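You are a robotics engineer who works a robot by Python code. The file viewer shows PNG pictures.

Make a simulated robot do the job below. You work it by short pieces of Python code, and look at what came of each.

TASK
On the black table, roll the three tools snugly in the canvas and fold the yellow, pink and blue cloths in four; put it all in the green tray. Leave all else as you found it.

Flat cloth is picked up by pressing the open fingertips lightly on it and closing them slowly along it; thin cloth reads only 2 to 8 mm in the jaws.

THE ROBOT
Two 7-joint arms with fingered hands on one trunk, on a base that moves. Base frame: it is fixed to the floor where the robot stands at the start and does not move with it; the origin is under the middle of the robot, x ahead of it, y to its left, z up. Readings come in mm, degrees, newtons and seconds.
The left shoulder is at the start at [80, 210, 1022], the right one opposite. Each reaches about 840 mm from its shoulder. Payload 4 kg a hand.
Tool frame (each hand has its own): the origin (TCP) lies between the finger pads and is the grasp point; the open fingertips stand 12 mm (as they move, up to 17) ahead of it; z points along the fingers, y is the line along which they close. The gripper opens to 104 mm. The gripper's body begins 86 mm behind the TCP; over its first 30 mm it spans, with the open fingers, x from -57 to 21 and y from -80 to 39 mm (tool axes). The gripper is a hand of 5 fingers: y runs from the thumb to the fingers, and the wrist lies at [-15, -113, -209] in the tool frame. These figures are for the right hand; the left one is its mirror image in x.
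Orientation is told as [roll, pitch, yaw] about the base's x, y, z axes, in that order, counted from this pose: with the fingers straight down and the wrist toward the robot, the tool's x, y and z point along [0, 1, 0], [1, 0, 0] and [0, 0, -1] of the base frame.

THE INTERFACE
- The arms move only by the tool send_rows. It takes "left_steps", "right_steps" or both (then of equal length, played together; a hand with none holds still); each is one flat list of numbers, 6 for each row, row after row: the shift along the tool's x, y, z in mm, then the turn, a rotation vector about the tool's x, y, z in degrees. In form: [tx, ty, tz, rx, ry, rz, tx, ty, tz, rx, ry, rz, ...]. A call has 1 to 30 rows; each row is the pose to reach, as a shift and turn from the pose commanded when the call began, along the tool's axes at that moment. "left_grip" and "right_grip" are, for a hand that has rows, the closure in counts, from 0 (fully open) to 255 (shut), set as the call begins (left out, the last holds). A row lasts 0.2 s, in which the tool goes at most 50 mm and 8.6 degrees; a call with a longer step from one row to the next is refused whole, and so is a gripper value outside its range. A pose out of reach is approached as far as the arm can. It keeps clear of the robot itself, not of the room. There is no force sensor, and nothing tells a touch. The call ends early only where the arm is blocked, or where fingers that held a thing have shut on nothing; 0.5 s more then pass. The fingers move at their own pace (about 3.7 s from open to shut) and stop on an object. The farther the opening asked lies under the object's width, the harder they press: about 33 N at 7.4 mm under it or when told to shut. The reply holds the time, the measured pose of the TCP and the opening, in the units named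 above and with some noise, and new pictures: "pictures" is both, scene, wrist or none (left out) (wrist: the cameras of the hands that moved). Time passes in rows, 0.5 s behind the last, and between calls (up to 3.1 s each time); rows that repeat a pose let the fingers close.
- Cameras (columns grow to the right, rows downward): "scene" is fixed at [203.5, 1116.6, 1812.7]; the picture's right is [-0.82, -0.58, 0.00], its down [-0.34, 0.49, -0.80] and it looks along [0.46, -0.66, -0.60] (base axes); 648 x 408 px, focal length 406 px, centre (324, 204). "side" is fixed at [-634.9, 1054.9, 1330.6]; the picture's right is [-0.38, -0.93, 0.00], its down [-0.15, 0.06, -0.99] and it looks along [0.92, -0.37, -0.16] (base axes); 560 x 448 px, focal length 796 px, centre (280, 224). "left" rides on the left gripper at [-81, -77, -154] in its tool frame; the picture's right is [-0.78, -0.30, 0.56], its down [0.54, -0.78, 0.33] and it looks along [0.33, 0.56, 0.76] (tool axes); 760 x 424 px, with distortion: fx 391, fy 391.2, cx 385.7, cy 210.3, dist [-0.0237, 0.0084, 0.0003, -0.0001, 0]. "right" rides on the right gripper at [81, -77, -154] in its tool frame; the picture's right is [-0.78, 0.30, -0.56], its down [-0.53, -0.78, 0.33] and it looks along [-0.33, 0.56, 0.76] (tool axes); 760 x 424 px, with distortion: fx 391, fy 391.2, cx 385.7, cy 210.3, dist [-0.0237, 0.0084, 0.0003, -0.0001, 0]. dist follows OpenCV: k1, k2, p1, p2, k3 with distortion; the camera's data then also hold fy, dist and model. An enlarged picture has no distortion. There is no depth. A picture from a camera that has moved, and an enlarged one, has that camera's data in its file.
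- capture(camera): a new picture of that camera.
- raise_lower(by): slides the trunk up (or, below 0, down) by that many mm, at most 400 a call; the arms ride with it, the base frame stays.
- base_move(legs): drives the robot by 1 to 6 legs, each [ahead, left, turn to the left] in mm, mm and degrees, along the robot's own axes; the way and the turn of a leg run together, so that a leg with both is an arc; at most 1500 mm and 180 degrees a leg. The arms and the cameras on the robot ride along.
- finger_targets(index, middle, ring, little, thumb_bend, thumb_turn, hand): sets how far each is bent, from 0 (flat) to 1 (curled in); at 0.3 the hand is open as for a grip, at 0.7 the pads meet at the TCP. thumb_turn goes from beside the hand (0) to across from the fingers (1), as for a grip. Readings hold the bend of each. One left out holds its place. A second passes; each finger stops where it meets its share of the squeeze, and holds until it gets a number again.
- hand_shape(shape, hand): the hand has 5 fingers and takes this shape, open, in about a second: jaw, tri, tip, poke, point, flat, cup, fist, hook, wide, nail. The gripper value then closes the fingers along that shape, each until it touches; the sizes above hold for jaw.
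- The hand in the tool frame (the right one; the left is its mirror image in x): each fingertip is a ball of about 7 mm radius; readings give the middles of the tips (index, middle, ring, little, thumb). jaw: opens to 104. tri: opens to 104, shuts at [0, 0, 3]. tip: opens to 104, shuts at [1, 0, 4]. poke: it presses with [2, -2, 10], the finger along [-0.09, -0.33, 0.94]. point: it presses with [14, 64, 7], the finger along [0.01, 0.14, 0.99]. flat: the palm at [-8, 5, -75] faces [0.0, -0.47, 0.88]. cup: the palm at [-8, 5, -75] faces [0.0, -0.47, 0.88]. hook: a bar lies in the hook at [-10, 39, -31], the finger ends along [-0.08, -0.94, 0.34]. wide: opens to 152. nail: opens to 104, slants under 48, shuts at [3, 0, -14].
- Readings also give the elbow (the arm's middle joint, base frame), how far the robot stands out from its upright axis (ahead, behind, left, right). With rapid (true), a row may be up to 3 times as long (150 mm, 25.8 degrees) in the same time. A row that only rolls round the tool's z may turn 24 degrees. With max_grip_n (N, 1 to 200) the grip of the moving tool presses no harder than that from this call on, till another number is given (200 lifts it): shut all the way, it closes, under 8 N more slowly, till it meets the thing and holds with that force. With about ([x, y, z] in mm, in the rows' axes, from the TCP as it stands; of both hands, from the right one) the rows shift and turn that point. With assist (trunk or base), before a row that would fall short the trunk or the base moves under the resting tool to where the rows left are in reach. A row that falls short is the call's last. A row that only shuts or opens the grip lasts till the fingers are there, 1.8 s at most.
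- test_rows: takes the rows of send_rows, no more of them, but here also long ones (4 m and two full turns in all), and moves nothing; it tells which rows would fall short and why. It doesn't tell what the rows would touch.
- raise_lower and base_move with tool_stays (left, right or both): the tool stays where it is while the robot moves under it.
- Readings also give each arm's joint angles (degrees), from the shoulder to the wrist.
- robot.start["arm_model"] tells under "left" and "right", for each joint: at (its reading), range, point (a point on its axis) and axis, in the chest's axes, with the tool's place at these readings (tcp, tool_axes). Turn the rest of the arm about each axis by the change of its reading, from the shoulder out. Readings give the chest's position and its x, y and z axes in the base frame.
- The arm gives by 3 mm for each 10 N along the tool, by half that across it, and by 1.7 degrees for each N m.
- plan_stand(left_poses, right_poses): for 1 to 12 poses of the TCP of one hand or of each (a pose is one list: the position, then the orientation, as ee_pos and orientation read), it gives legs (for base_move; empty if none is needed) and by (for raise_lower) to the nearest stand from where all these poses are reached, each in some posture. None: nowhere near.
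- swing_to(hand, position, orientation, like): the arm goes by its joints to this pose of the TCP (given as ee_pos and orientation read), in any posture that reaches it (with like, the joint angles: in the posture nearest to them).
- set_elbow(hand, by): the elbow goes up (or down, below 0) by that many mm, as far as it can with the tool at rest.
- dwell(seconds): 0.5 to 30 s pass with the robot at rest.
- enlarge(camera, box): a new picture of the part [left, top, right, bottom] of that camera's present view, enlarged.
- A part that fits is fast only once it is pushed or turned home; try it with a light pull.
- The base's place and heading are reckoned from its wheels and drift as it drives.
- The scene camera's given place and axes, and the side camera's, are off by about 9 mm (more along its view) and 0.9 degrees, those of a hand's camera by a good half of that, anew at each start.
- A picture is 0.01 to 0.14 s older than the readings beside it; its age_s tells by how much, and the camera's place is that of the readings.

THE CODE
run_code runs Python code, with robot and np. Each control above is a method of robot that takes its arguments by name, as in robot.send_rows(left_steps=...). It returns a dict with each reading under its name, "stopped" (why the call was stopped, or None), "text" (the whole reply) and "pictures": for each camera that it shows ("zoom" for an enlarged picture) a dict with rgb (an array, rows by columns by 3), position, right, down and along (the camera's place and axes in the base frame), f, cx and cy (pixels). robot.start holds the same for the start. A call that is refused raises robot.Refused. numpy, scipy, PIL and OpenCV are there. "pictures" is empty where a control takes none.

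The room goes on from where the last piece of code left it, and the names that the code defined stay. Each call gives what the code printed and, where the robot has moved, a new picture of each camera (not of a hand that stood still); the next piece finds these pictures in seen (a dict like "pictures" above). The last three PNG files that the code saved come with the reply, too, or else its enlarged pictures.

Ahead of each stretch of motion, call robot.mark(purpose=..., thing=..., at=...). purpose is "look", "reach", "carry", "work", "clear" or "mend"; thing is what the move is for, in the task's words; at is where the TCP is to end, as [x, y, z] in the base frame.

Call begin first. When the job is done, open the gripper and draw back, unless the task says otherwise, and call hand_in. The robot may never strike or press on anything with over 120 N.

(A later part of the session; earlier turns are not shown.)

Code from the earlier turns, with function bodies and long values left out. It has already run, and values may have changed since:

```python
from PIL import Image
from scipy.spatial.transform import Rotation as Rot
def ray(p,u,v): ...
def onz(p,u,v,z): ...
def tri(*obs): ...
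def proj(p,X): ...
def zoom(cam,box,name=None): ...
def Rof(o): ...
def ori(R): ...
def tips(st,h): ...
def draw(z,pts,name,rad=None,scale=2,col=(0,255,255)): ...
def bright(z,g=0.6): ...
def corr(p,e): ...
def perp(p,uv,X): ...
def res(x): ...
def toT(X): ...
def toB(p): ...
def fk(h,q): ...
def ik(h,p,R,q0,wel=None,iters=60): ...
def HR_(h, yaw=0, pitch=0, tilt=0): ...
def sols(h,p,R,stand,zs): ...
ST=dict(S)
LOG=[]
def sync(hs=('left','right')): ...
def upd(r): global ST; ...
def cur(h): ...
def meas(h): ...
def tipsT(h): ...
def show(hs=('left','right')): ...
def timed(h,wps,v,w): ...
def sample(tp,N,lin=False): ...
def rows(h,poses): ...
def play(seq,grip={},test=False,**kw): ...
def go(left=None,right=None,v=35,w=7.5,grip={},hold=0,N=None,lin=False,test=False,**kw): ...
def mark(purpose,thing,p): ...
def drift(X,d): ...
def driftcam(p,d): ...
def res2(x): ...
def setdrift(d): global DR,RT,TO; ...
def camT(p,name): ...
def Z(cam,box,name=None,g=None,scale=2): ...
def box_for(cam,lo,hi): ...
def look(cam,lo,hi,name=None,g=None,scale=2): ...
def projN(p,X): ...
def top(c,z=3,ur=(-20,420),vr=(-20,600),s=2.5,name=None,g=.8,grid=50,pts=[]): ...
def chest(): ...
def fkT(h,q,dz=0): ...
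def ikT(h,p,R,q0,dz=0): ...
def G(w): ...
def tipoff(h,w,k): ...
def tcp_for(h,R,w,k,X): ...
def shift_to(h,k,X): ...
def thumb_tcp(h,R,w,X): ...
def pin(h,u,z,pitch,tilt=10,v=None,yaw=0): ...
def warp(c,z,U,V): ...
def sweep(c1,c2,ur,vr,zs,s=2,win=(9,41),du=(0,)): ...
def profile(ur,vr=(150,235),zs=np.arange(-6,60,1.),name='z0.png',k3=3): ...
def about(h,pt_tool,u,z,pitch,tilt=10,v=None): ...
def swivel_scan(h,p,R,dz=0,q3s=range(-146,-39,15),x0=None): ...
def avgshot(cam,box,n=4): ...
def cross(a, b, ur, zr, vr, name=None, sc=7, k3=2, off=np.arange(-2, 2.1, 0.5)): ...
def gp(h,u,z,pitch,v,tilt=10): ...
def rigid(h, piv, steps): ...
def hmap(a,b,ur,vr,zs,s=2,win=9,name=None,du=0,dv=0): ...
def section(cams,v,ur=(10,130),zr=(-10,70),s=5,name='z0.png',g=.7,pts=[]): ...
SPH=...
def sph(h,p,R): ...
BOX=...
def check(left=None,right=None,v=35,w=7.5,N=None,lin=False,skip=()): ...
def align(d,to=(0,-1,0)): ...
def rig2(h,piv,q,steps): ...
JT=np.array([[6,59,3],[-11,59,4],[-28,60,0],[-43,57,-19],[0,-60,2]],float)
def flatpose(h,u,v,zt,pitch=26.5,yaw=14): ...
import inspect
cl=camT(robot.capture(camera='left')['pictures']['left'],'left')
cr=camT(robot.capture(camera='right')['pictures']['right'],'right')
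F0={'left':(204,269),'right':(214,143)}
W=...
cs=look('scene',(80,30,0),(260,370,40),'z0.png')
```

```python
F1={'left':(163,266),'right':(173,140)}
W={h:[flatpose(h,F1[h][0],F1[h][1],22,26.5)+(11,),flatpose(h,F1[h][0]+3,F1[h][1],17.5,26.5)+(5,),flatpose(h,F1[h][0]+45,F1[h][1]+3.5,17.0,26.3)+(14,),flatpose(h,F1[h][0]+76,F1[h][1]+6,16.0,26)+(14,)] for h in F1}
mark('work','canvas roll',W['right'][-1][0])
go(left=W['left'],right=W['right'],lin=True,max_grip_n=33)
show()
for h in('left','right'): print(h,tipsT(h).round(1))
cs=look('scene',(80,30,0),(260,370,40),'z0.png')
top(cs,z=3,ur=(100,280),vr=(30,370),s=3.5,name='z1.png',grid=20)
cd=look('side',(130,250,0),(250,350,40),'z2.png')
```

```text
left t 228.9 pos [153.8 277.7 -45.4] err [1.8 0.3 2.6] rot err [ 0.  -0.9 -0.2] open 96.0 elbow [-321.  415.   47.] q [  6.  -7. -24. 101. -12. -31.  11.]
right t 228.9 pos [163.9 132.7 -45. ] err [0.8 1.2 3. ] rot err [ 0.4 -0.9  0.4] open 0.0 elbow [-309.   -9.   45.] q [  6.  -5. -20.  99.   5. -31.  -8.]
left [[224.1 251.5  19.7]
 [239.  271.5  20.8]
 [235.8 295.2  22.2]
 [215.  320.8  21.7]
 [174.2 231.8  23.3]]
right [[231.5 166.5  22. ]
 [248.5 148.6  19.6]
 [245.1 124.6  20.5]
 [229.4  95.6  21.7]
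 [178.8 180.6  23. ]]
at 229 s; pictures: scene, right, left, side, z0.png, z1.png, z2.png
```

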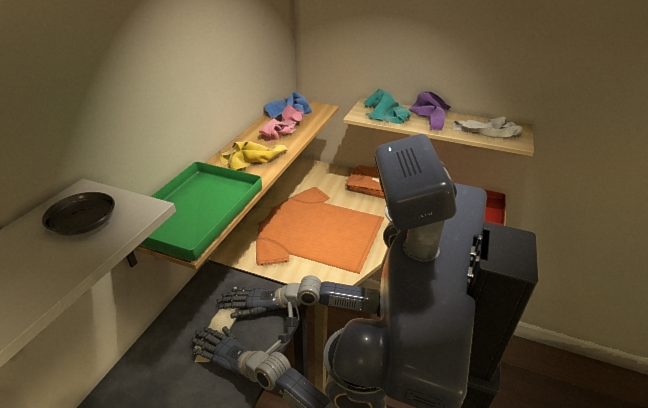

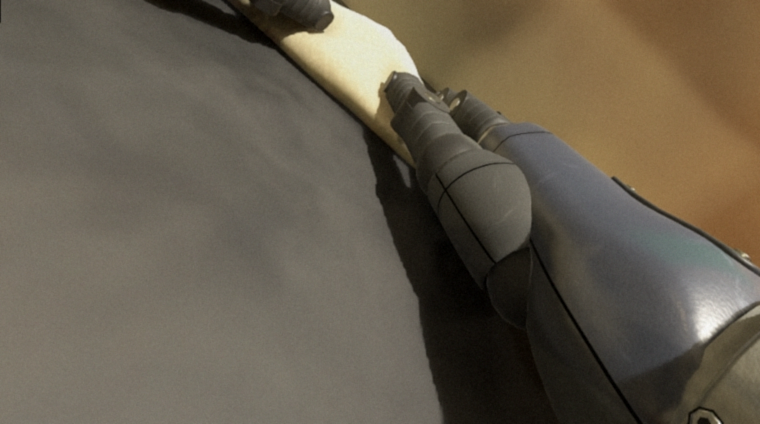

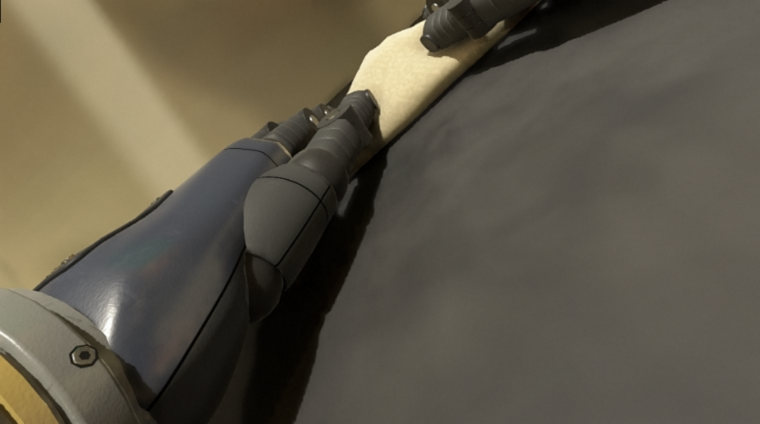

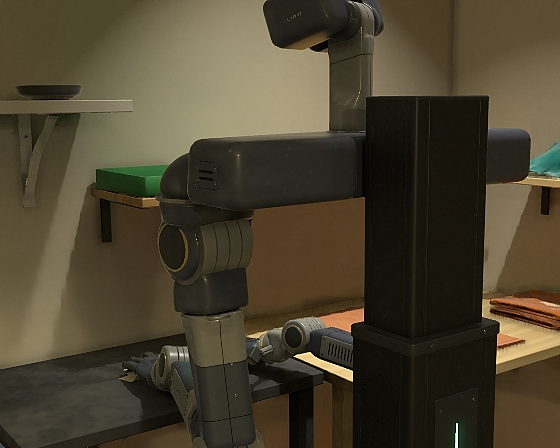

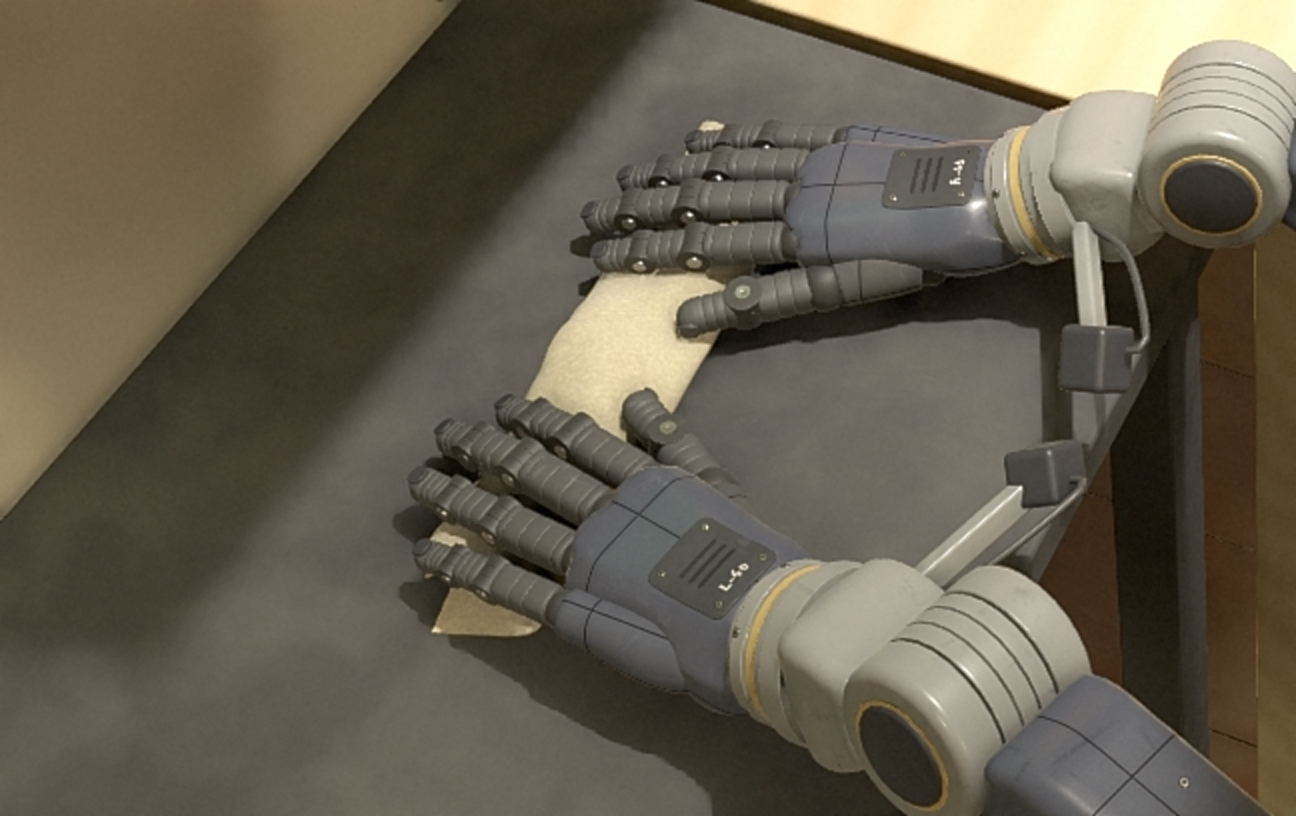

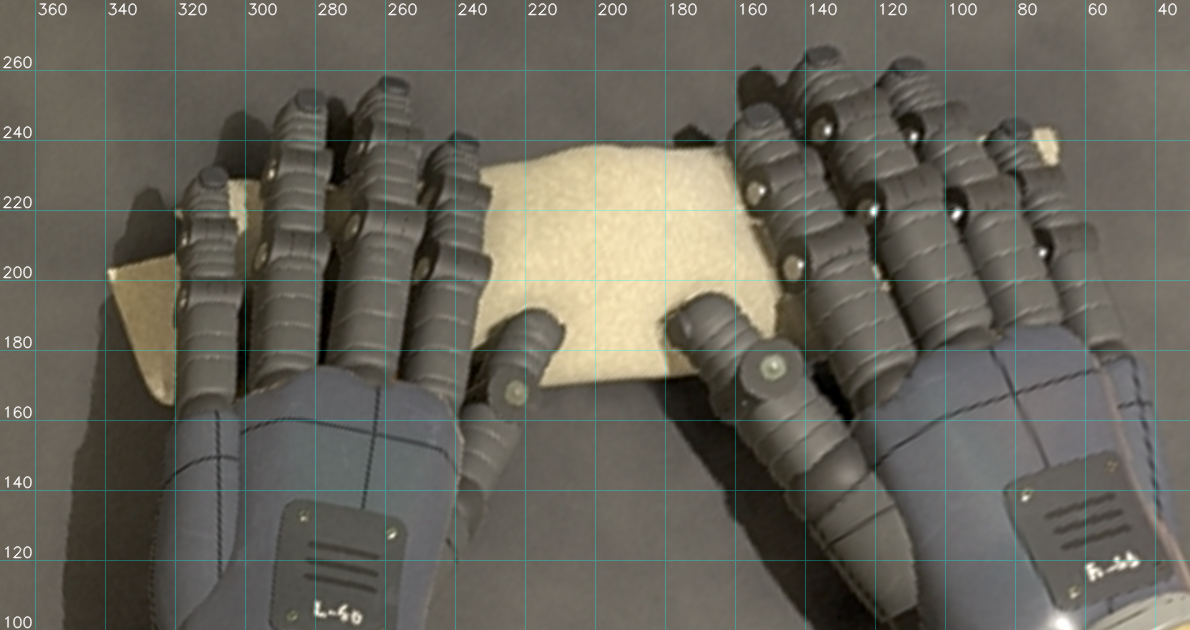

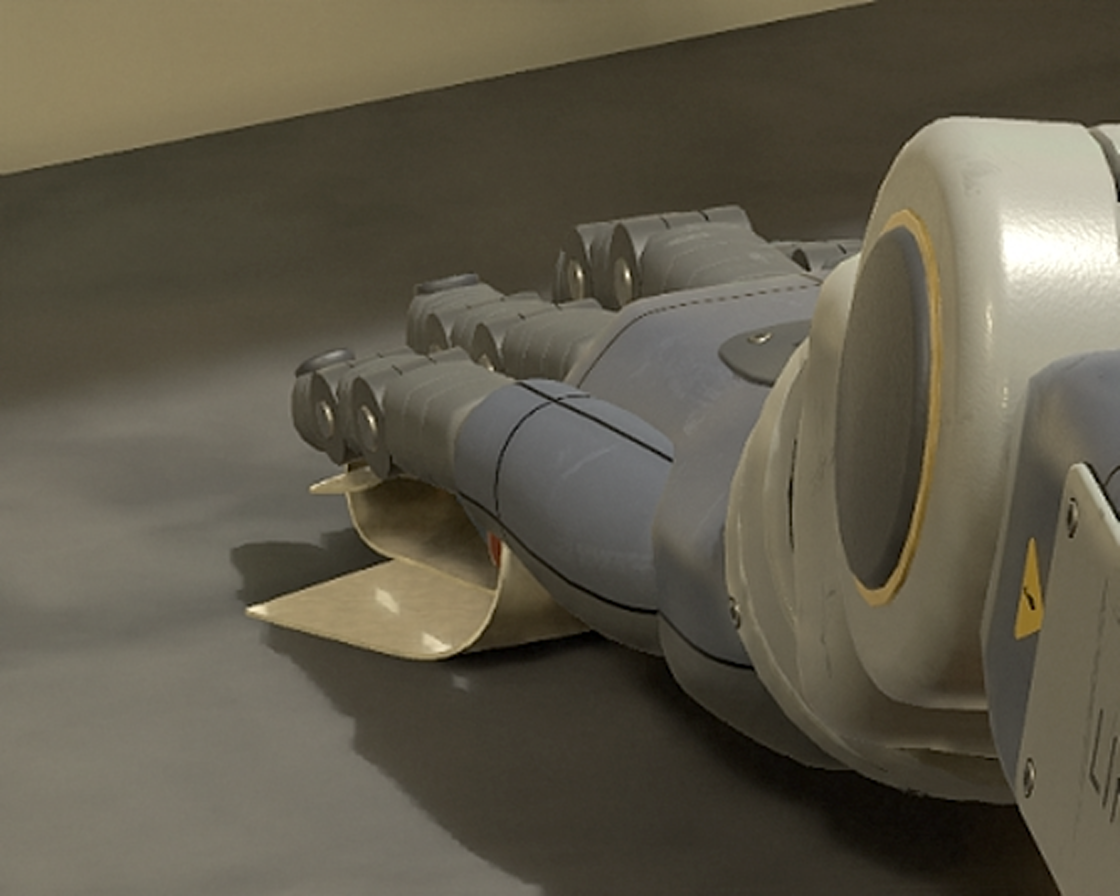

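```python
Rz=lambda a:Rot.from_euler('z',a,degrees=True).as_matrix()
W={}
for h,(u,v) in {'left':(190,284),'right':(200,138)}.items():
    p,R=cur(h)
    W[h]=[(p+[0,0,20],R,14),(np.array([u-8,v,20]),Rz(3)@HR_(h,6,17,7),30),(np.array([u,v,52]),Rz(3)@HR_(h,0,6,13),30)]
check(left=W['left'],right=W['right'],skip=('table',))
go(left=W['left'],right=W['right'],test=True)
```

```text
rows 6 {'hands': (1, 3, (0, 0))}
every row is in reach
left fingertips at the last pose, as now bent (base frame): [[927.0, 748.0, 886.0], [933.0, 770.0, 880.0], [919.0, 791.0, 878.0], [890.0, 807.0, 882.0], [895.0, 714.0, 912.0]]
right fingertips at the last pose, as now bent (base frame): [[968.0, 621.0, 886.0], [984.0, 605.0, 878.0], [982.0, 580.0, 877.0], [969.0, 550.0, 881.0], [921.0, 631.0, 912.0]]
at 229 s; pictures: scene, side
```

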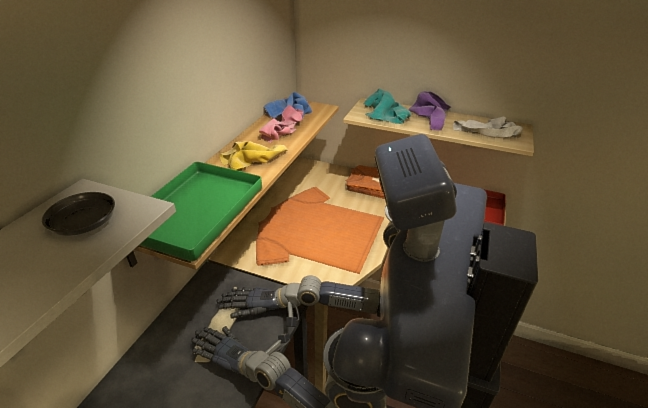

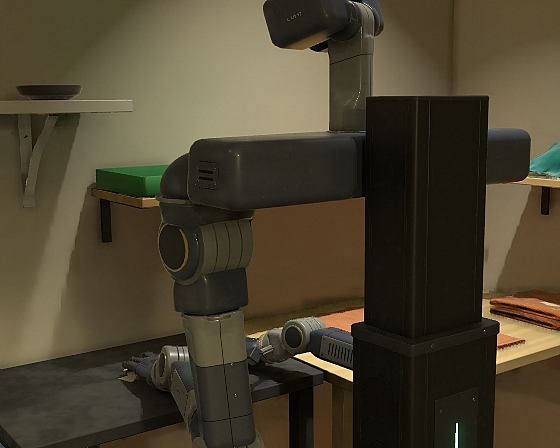

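```python
W={}
for h,(u,v) in {'left':(190,284),'right':(200,138)}.items():
    p,R=cur(h)
    W[h]=[(p+[0,0,20],R,14),(np.array([u-8,v,20]),Rz(3)@HR_(h,9,17,9),30),(np.array([u,v,52]),Rz(3)@HR_(h,0,6,14),30)]
check(left=W['left'],right=W['right'],skip=('table',))
mark('reach','canvas roll',W['right'][-1][0])
go(left=W['left'],right=W['right'])
for h in('left','right'): upd(robot.hand_shape(shape='jaw',hand=h))
show()
for h in('left','right'): print(h,tipsT(h).round(1))
cs=look('scene',(130,30,0),(280,370,40),'z0.png')
top(cs,z=3,ur=(120,300),vr=(30,370),s=3.5,name='z1.png',grid=20)
cd=look('side',(150,250,0),(250,350,40),'z2.png')
```

```text
rows 6 {'hands': (7, 0, (0, 0))}
left t 233.0 pos [192.2 284.1  51. ] err [ 2.2  0.1 -1. ] rot err [ 0.1  0.1 -0.3] open 103.4 elbow [-171.  427.   58.] q [  3.  22. -20. 103.   4. -79.  25.]
right t 233.0 pos [200.6 139.3  50.7] err [ 0.6  1.3 -1.3] rot err [-0.4  0.2  0.1] open 98.2 elbow [-158.  -17.   61.] q [  2.  24. -18. 100.   8. -78.  20.]
left [[250.3 280.5  55.7]
 [250.3 296.1  51.2]
 [251.  314.1  50.3]
 [245.7 333.2  65.4]
 [133.5 280.2  42.3]]
right [[256.2 149.3  54.9]
 [262.8 132.6  49.4]
 [266.6 115.1  51.9]
 [261.2  95.3  67.3]
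 [146.7 145.5  44.8]]
at 233 s; pictures: scene, right, left, side, z0.png, z1.png, z2.png
```

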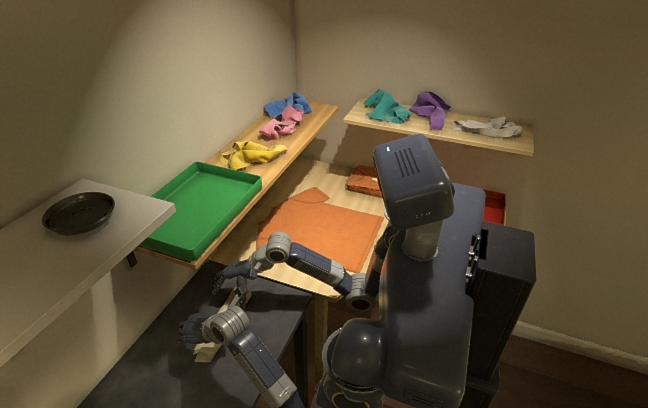

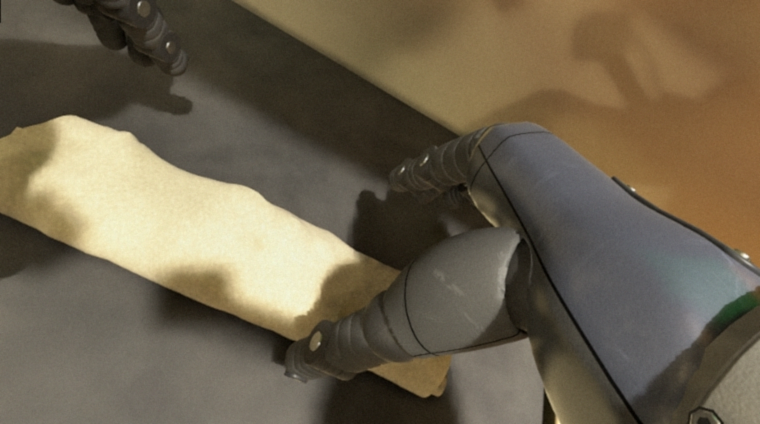

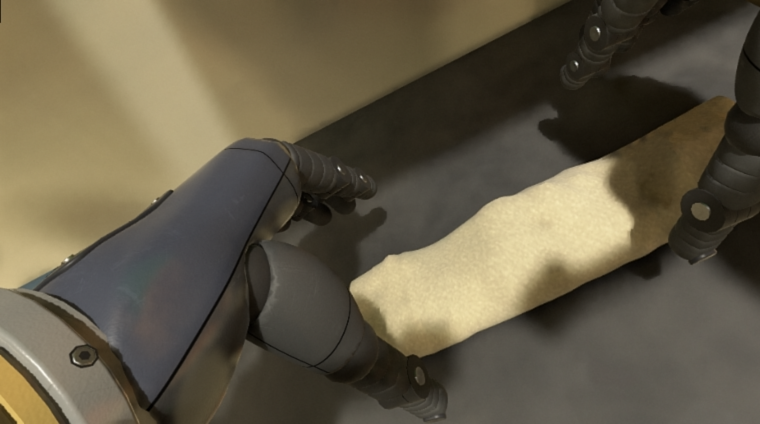

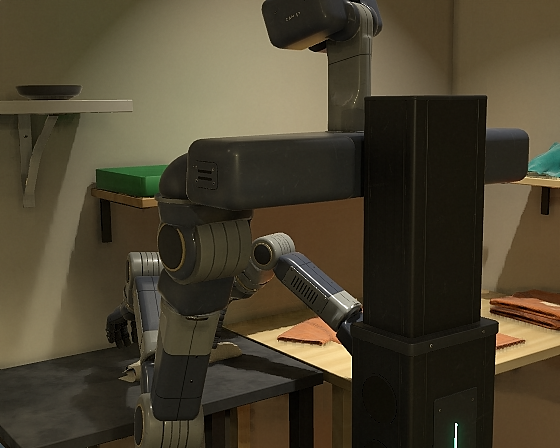

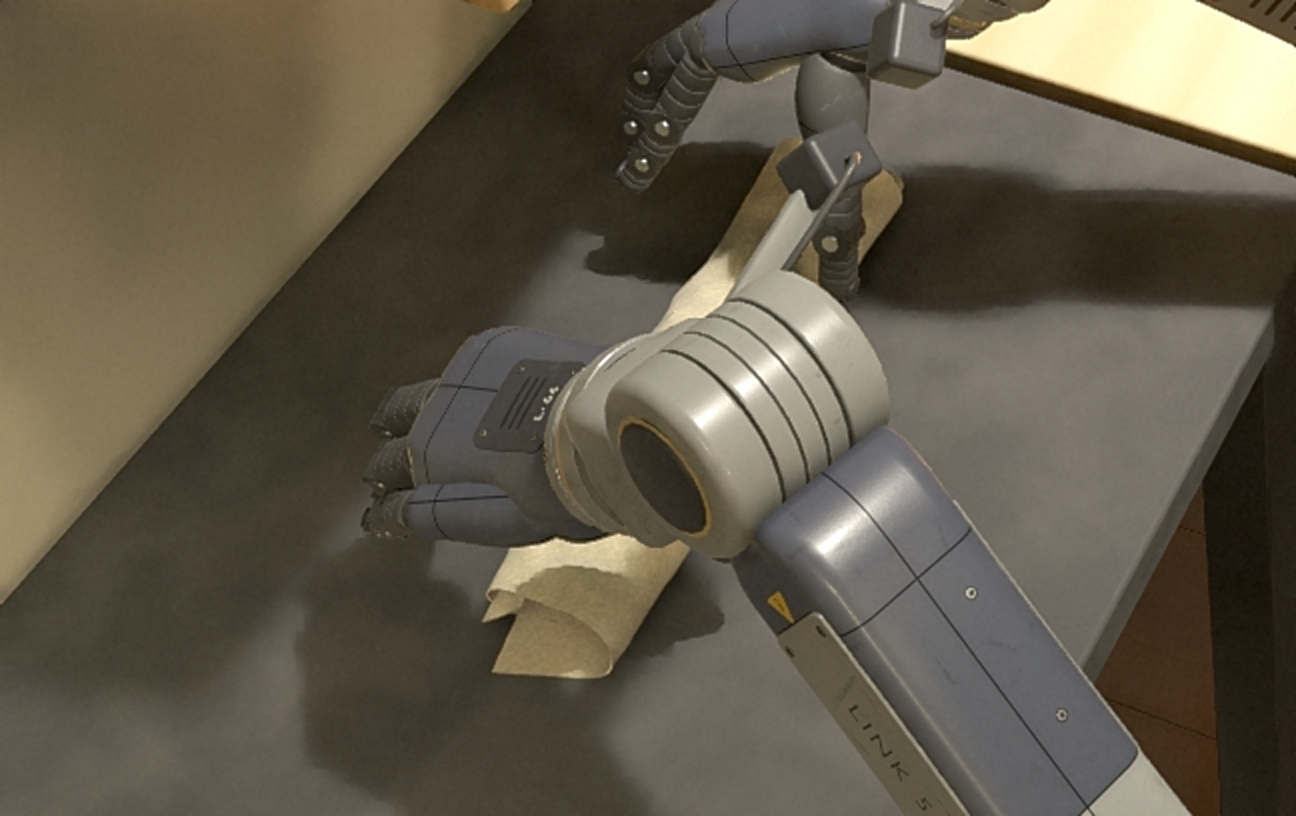

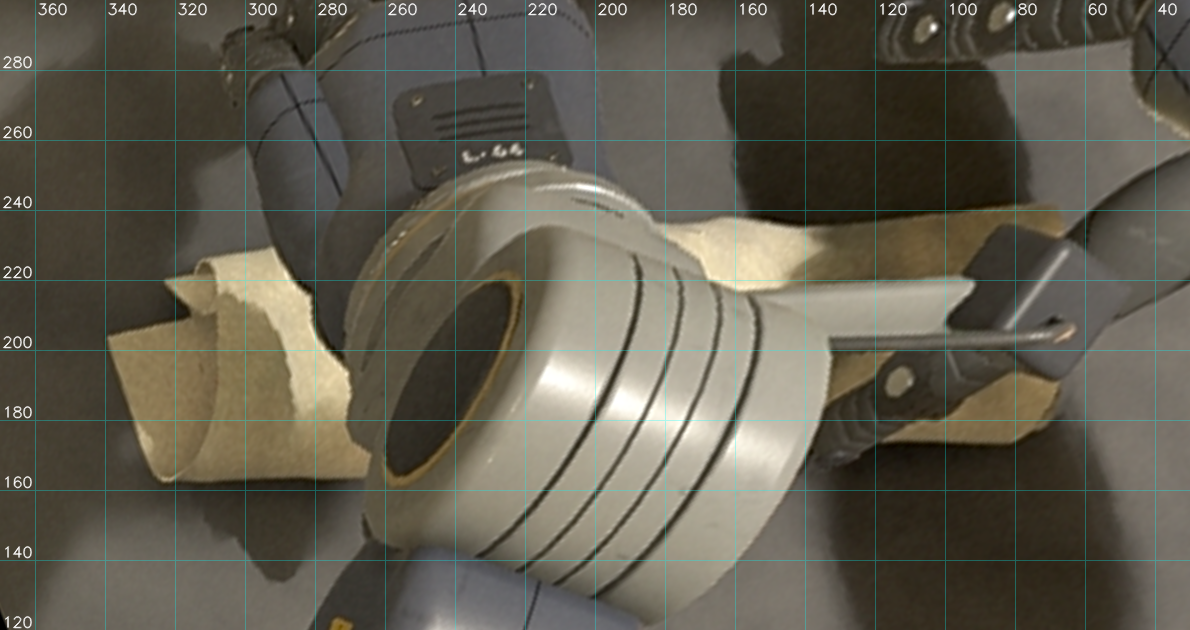

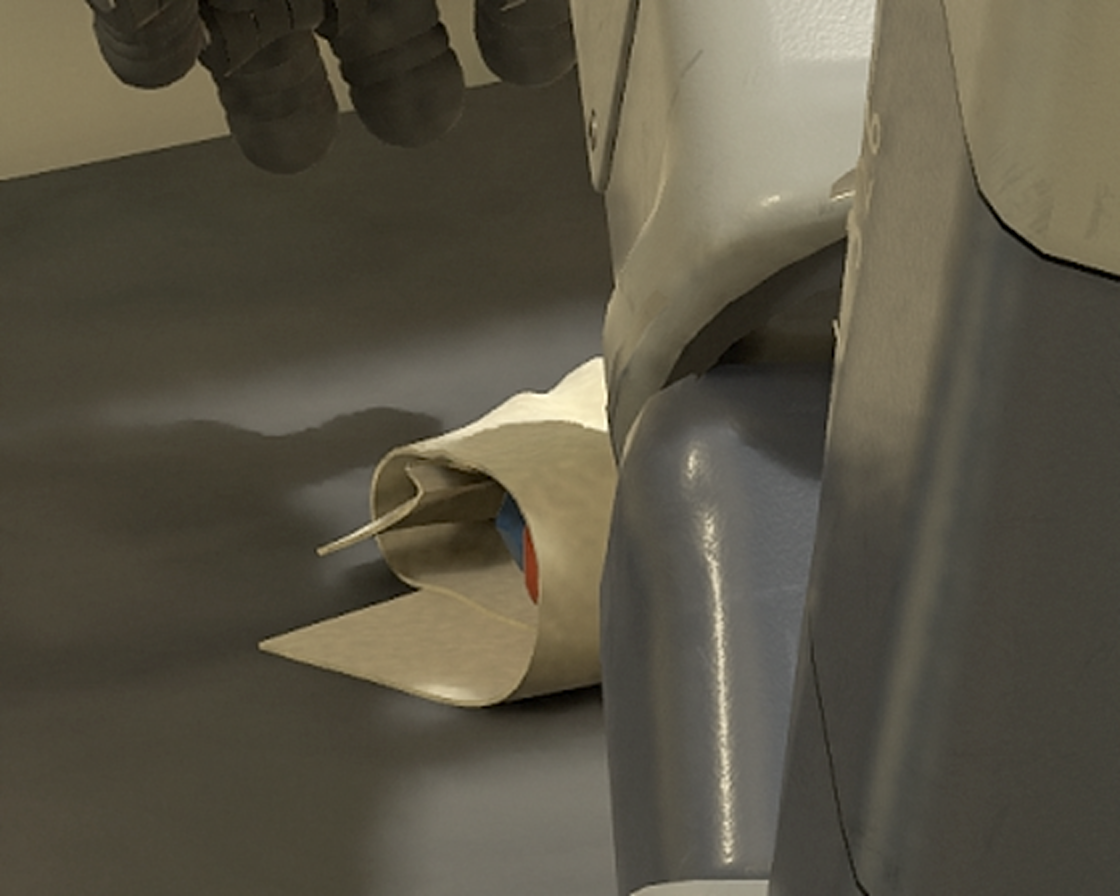

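```python
cl=camT(robot.capture(camera='left')['pictures']['left'],'left'); cr=camT(robot.capture(camera='right')['pictures']['right'],'right')
print(cl['position'],cr['position'])
a=top(cl,z=12,ur=(130,280),vr=(30,370),s=3,grid=20); b=top(cr,z=12,ur=(130,280),vr=(30,370),s=3,grid=20)
Image.fromarray(np.vstack([a,b])).save('z0.png')
section([cl,cr,cs,cd],200,ur=(150,260),zr=(-10,50),s=5,name='z1.png')
ct=look('scene',(140,-60,340),(400,310,400),'z2.png')
```

```text
[ 96.  236.5 217. ] [105.  172.3 208.5]
at 233 s; pictures: z0.png, z1.png, z2.png
```

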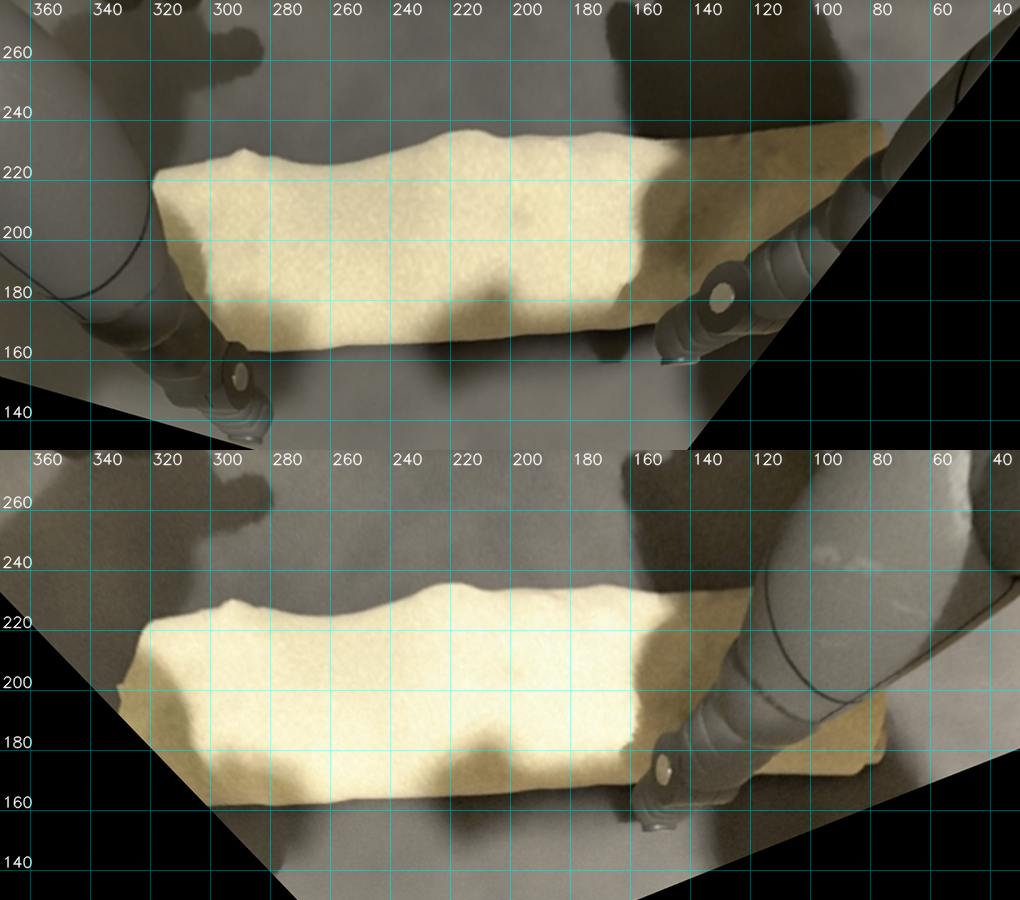

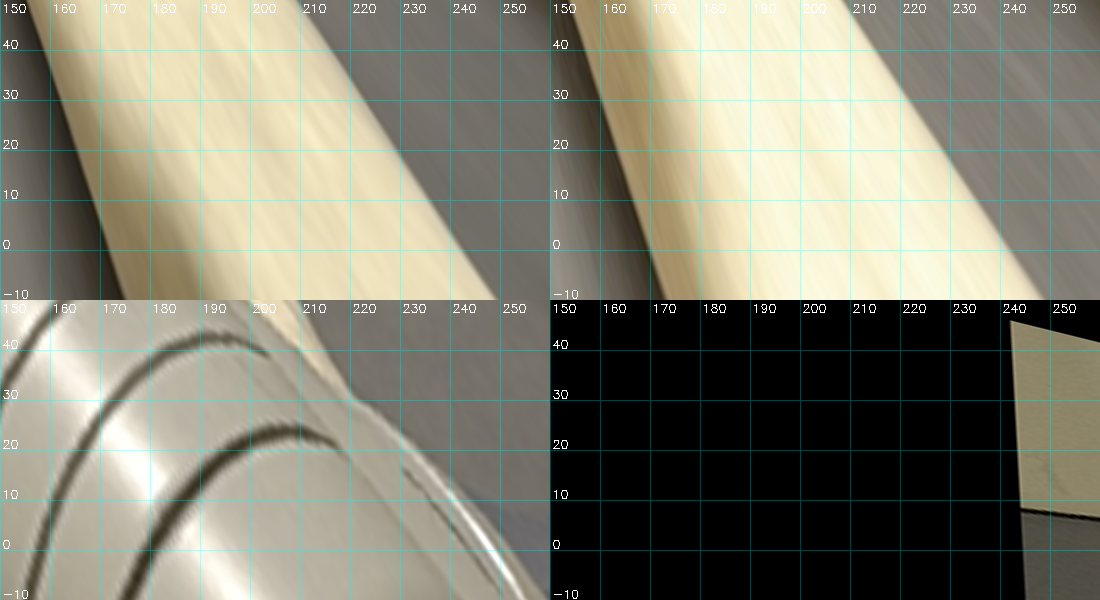

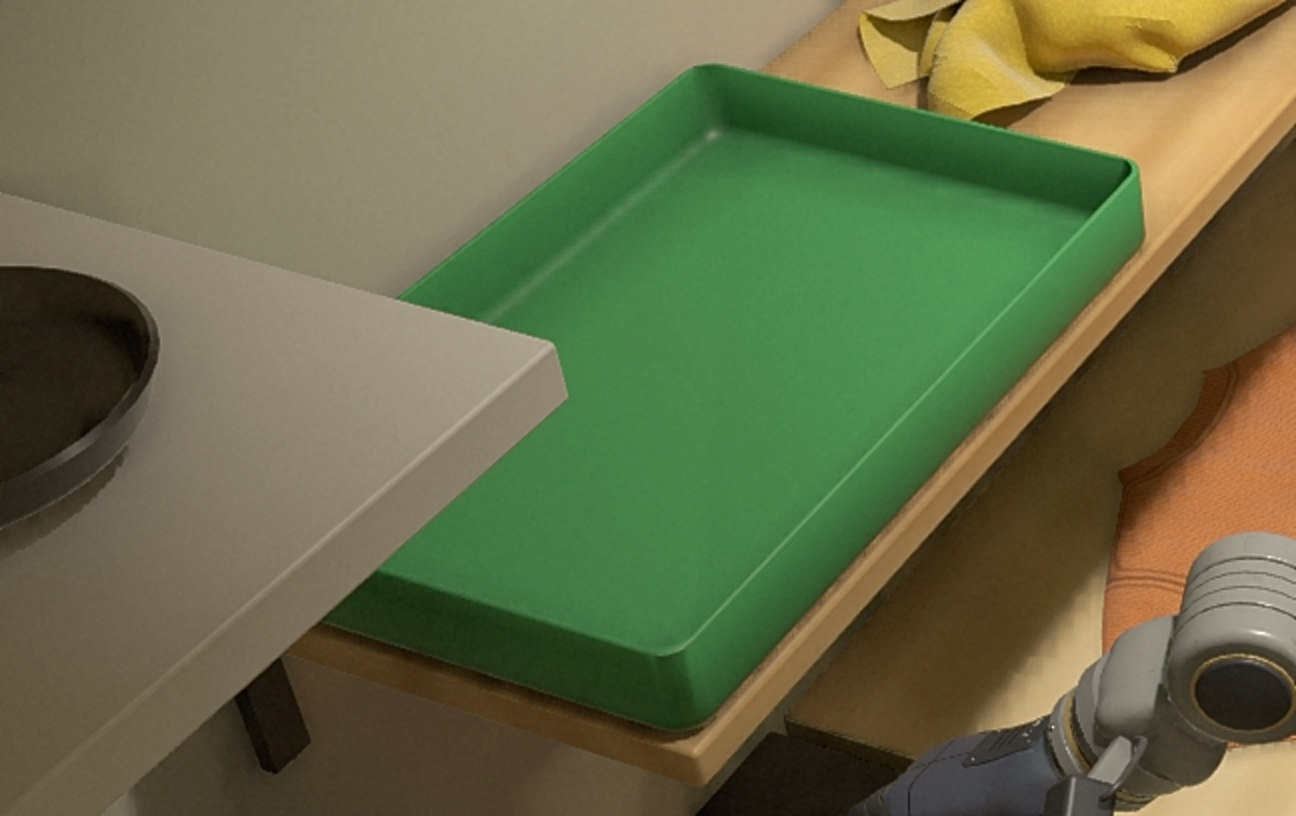

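```python
print(robot.start['text'][:2500])
print({k:v for k,v in ST.items() if k not in('pictures','text')})
for j in robot.start['arm_model']['right']['joints'] if 'joints' in robot.start['arm_model']['right'] else []: print(j)
# tray corners at rim height
for x,y in[(708,66),(1138,162),(672,657)]: print(onz(ct,x/2,y/2,388).round(1))
for x,y in[(714,133),(1142,243),(693,731)]: print(onz(ct,x/2,y/2,350).round(1))
top(ct,z=388,ur=(130,410),vr=(-60,320),s=3,name='z0.png',grid=20)
```

```text
t: 0.0
left_ee_pos: [339.5, 507.7, 966.8]
left_orientation: [-0.1, 0.0, 0.0]
left_opening: 103.8
left_shape: jaw
left_bend: [0.3, 0.3, 0.3, 0.3, 0.3, 0.97]
left_fingertips: [[-5.5, 58.0, 3.1], [11.1, 59.4, 3.9], [27.8, 60.2, -0.7], [43.0, 56.9, -19.3], [0.4, -58.9, 2.3]]
left_joint angles: [96.7, 78.3, -40.3, 94.8, 85.7, -103.1, -8.7]
left_elbow: [33.0, 497.0, 946.0]
right_ee_pos: [343.8, -276.2, 961.5]
right_orientation: [-0.1, 0.0, 0.0]
right_opening: 103.6
right_shape: jaw
right_bend: [0.3, 0.3, 0.3, 0.3, 0.3, 0.97]
right_fingertips: [[5.7, 58.4, 3.0], [-10.7, 59.0, 4.0], [-28.1, 58.8, -0.4], [-43.1, 57.0, -18.4], [0.2, -59.2, 2.5]]
right_joint angles: [-39.3, 104.8, 51.0, 128.3, -88.1, -111.1, -86.7]
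right_elbow: [297.0, -12.0, 1086.0]
trunk travel left (down, up): [-397.0, 443.0]
robot x, y, heading: [-0.2, -0.6, -0.1]
stands out: [420.0, 270.0, 570.0, 340.0]
chest position: [1.7, 1.5, 1021.9]
chest axes: [[1.0, 0.0, -0.0017], [0.0, 1.0, -0.0015], [0.0017, 0.0015, 1.0]]
{'stopped': None, 't': 233.0, 'left_ee_pos': [839.0, 727.7, 851.0], 'left_orientation': [-13.9, -5.9, 16.3], 'left_opening': 103.4, 'left_shape': 'jaw', 'left_bend': [0.3, 0.3, 0.3, 0.31, 0.3, 0.97], 'left_fingertips': [[-5.9, 58.0, 2.8], [10.4, 58.3, 3.4], [28.0, 59.7, 0.2], [43.1, 56.9, -19.5], [-0.5, -59.4, 2.8]], 'left_joint angles': [3.4, 22.2, -20.2, 102.6, 4.2, -78.6, 25.4], 'left_elbow': [452.0, 781.0, 858.0], 'right_ee_pos': [881.2, 588.9, 850.7], 'right_orientation': [13.6, -5.8, 16.7], 'right_opening': 98.2, 'right_shape': 'jaw', 'right_bend': [0.31, 0.29, 0.27, 0.25, 0.32, 0.89], 'right_fingertips': [[6.4, 56.2, 3.1], [-11.5, 61.3, 5.0], [-28.2, 64.4, -1.3], [-43.4, 59.5, -21.4], [8.7, -53.8, 2.6]], 'right_joint angles': [2.2, 24.0, -18.2, 99.9, 7.9, -77.8, 20.4], 'right_elbow': [569.0, 353.0, 861.0], 'trunk travel left (down, up)': [-518.0, 322.0], 'robot x, y, heading': [334.8, 522.6, 13.9], 'stands out': [620.0, 270.0, 280.0, 280.0], 'chest position': [338.9, 522.6, 1142.5], 'chest axes': [[0.9698, 0.244, -0.0024], [-0.2441, 0.9698, 0.0], [0.0023, 0.0006, 1.0]], 'arm_model': {'left': {'at': [96.7, 78.34, -40.35, 94.82, 85.66, -103.06, -8.65], 'range': [[-107.0, 107.0], [-66.0, 124.0], [-147.0, 147.0], [2.0, 147.0], [-164.0, 164.0], [-115.0, 115.0], [-172.0, 172.0]], 'point': [[78.2, 208.4, 70.5], [78.3, 208.5, 0.5], [68.0, 296.0, -17.5], [31.7, 495.8, -74.7], [93.5, 490.0, 1.2], [222.2, 519.5, 156.7], [264.5, 519.6, 100.9]], 'axis': [[-0.0017, -0.0015, 1.0], [0.9932, 0.1166, 0.0018], [0.1139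, -0.973, 0.2009], [0.7732, -0.0402, -0.6329], [-0.6312, -0.1449, -0.762], [0.1195, -0.9888, 0.0891], [-0.604, -0.0012, 0.797]], 'slides': [False, False, False, False, False, False, False], 'tcp': [336.3, 504.8, -52.3], 'tool_axes': [[0.0004, 1.0, 0.0018], [1.0, -0.0004, 0.0027], [0.0027, 0.0018, -1.0]]}, 'right': {'at': [-39.25, 104.8, 50.99, 128.25, -88.1, -111.14, -86.69], 'range': [[-107.0, 107.0], [-66.0, 124.0], [-147.0, 147.0], [2.0, 147.0], [-164.0, 164.0], [-115.0, 115.0], [-172.0, 172.0]], 'point': [[78.2, -211.6, 69.9], [78.3, -211.5, -0.1], [145.6, -156.5, 23.1], [295.4, -14.0, 65.0], [262.3, -104.3, 84.0], [226.5, -294.4, 148.9], [268.7, -294.3, 93.1]], 'axis': [[0.0017, 0.0015, -1.0], [0.6327, -0.7744, -0.0001], [0.7482, 0.6114, 0.2576], [0.5532, -0.3607, -0.7509], [-0.1757, -0.9316, 0.3181], [-0.7955, -0.056, -0.6034], [0.6043, 0.0011, -0.7968]], 'slides': [False, False, False, False, False, False, False], 'tcp': [340.6, -279.1, -60.0], 'tool_axes': [[0.0007, 1.0, 0.0019], [1.0, -0.0007, 0.0031], [0.0031, 0.0019, -1.0]]}}, "left joints allow a turn about the tool's z of": [200.0, -70.0], "right joints allow a turn about the tool's z of": [180.0, -190.0], 'taken': ''}
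[378.2 -28.7 388. ]
[166.7 -32.7 388. ]
[164.2 292.1 388. ]
[384.7 -31.4 350. ]
[165.6 -28.  350. ]
[166.4 288.7 350. ]
at 233 s; pictures: z0.png
```

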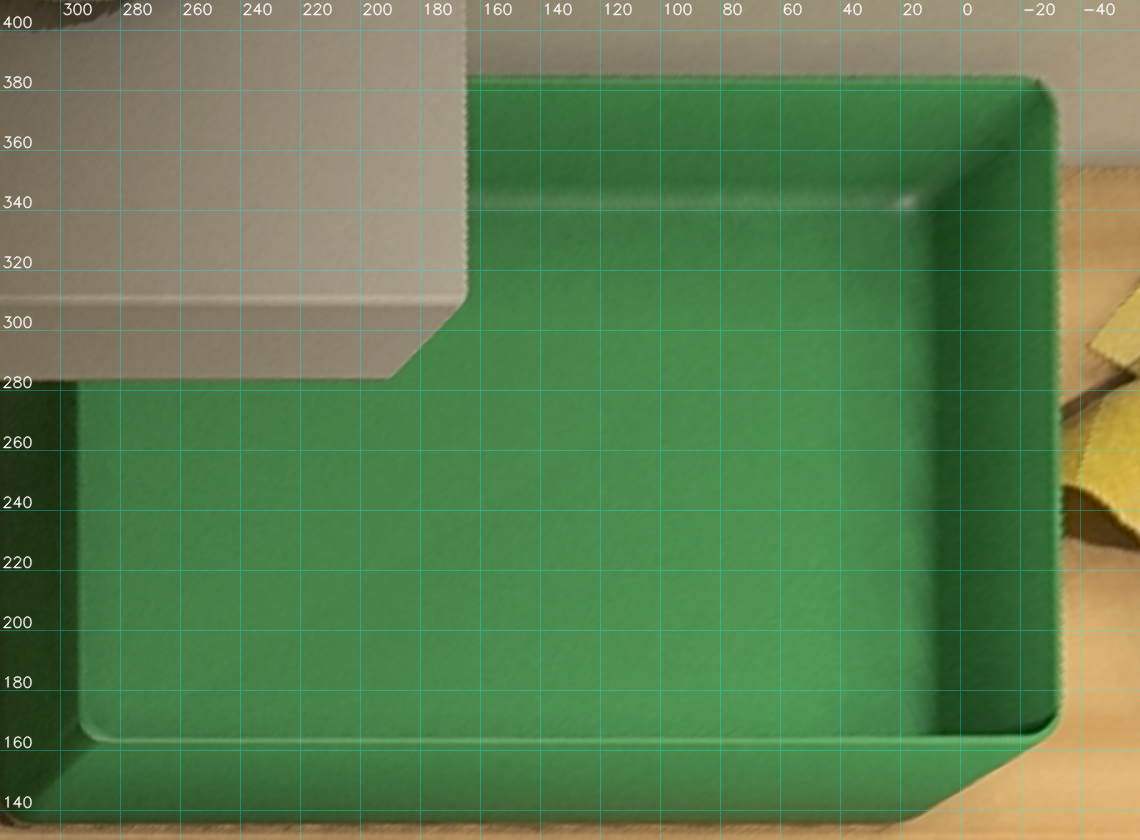

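```python
print(type(JT)); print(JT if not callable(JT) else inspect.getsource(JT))
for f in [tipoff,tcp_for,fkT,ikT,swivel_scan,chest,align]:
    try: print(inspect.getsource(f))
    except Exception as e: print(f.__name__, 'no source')
print(SPH)
D=[]
for L in LOG:
    for h in('left','right'):
        if L.get(h+'_shape')=='jaw' and h+'_fingertips' in L:
            T=np.array(L[h+'_fingertips']);D.append([L[h+'_opening'],T[0,1],T[0,2],T[1,1],T[1,2],T[2,1],T[2,2],T[3,1],T[3,2],T[4,1],T[4,2]])
D=np.array(D);D=D[np.argsort(D[:,0])]
print(len(D));print(D[::max(1,len(D)//45)].round(1))
```

```text
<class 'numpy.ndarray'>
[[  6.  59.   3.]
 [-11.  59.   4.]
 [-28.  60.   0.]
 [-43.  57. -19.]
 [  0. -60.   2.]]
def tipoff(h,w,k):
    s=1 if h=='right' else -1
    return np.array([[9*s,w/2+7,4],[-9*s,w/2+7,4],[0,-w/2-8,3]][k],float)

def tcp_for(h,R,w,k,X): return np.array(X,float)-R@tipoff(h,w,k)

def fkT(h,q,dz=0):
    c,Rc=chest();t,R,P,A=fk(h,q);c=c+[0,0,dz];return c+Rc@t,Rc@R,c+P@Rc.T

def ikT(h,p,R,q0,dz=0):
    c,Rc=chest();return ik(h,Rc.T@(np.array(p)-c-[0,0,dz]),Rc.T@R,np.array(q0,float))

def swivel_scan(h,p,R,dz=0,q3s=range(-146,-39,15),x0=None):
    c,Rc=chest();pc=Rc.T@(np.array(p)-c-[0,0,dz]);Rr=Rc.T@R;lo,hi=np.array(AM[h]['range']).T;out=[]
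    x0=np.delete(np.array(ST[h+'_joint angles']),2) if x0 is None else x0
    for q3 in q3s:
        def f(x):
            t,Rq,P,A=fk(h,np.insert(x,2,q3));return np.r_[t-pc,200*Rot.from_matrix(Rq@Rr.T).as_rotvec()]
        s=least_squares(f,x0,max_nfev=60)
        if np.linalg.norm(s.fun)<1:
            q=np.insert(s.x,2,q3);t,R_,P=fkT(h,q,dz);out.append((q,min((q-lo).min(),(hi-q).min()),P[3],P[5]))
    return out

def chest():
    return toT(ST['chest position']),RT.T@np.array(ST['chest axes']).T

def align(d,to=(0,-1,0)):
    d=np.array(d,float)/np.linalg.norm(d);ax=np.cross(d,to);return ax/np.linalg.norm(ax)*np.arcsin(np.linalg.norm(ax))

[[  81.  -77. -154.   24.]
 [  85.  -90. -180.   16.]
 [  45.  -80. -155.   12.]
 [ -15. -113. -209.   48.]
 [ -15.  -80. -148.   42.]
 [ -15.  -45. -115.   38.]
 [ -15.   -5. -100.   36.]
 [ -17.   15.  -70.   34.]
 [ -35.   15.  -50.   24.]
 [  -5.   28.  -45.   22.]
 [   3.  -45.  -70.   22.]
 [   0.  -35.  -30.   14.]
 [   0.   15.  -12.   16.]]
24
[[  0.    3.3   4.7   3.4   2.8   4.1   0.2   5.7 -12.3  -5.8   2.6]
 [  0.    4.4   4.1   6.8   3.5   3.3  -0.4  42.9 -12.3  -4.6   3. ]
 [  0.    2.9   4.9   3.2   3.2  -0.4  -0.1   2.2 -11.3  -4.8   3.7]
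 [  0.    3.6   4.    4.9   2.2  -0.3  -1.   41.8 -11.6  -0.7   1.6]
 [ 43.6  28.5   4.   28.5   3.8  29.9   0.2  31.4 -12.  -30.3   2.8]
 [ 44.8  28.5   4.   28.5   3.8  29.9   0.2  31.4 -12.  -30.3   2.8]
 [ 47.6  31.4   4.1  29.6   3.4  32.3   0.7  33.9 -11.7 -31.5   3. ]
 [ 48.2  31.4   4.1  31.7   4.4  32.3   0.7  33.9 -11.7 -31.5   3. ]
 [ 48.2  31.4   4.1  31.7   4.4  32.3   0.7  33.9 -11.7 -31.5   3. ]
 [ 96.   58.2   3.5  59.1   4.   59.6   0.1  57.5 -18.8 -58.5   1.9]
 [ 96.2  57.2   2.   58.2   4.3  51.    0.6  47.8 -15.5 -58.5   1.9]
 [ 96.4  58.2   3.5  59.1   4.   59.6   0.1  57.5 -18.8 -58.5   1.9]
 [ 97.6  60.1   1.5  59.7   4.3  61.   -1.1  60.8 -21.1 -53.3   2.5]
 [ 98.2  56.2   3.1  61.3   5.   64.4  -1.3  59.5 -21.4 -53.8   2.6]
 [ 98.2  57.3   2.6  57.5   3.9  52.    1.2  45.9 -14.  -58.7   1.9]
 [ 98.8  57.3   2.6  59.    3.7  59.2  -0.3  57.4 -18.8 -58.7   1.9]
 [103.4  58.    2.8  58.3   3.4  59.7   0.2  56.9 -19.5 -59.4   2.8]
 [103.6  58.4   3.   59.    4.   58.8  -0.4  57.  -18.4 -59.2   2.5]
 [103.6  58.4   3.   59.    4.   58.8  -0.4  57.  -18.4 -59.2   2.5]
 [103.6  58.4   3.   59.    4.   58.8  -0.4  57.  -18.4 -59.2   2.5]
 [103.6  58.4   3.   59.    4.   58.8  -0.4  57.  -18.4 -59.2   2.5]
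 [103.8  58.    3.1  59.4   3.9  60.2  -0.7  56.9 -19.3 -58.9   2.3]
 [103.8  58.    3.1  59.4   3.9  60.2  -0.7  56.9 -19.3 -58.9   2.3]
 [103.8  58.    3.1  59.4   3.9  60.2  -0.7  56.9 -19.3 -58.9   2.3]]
at 233 s; pictures: none, as the robot has not moved
```

```python
GR={'left':np.array([191.,281,12.5]),'right':np.array([200.,139,12.5])}
RR={h:Rz(3.6)@HR_(h,0,3,14) for h in GR}
W={h:[(GR[h]+[0,0,10],RR[h],12),(GR[h],RR[h],6)] for h in GR}
check(left=W['left'],right=W['right'],skip=('table',))
mark('reach','canvas roll',GR['right'])
go(left=W['left'],right=W['right'],grip={'left':255,'right':255},max_grip_n=10,hold=7)
show()
for h in('left','right'): print(h,tipsT(h).round(1))
cd=look('side',(150,250,0),(250,350,40),'z2.png')
```

```text
rows 5 {'hands': (12, 4, (0, 0))}
left t 235.9 pos [193.9 281.8  14.5] err [2.9 0.8 2. ] rot err [-0.2 -0.4 -0.2] open 31.6 elbow [-181.  425.   55.] q [  3.  20. -20.  98.   4. -74.  26.]
right t 235.9 pos [202.4 139.4  14.7] err [2.4 0.4 2.2] rot err [-0.3 -0.1  0.1] open 56.4 elbow [-165.  -16.   58.] q [  2.  23. -18.  95.   9. -74.  19.]
left [[212.  275.7  12.1]
 [212.9 292.4   8.1]
 [212.7 308.4   8.4]
 [234.3 328.5  17.6]
 [159.8 278.7  10. ]]
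right [[256.4 149.4  14.5]
 [225.4 130.6   9.8]
 [225.6 114.4   8.2]
 [221.5  95.4  17.3]
 [169.5 138.    9.7]]
at 236 s; pictures: scene, right, left, side, z2.png
```

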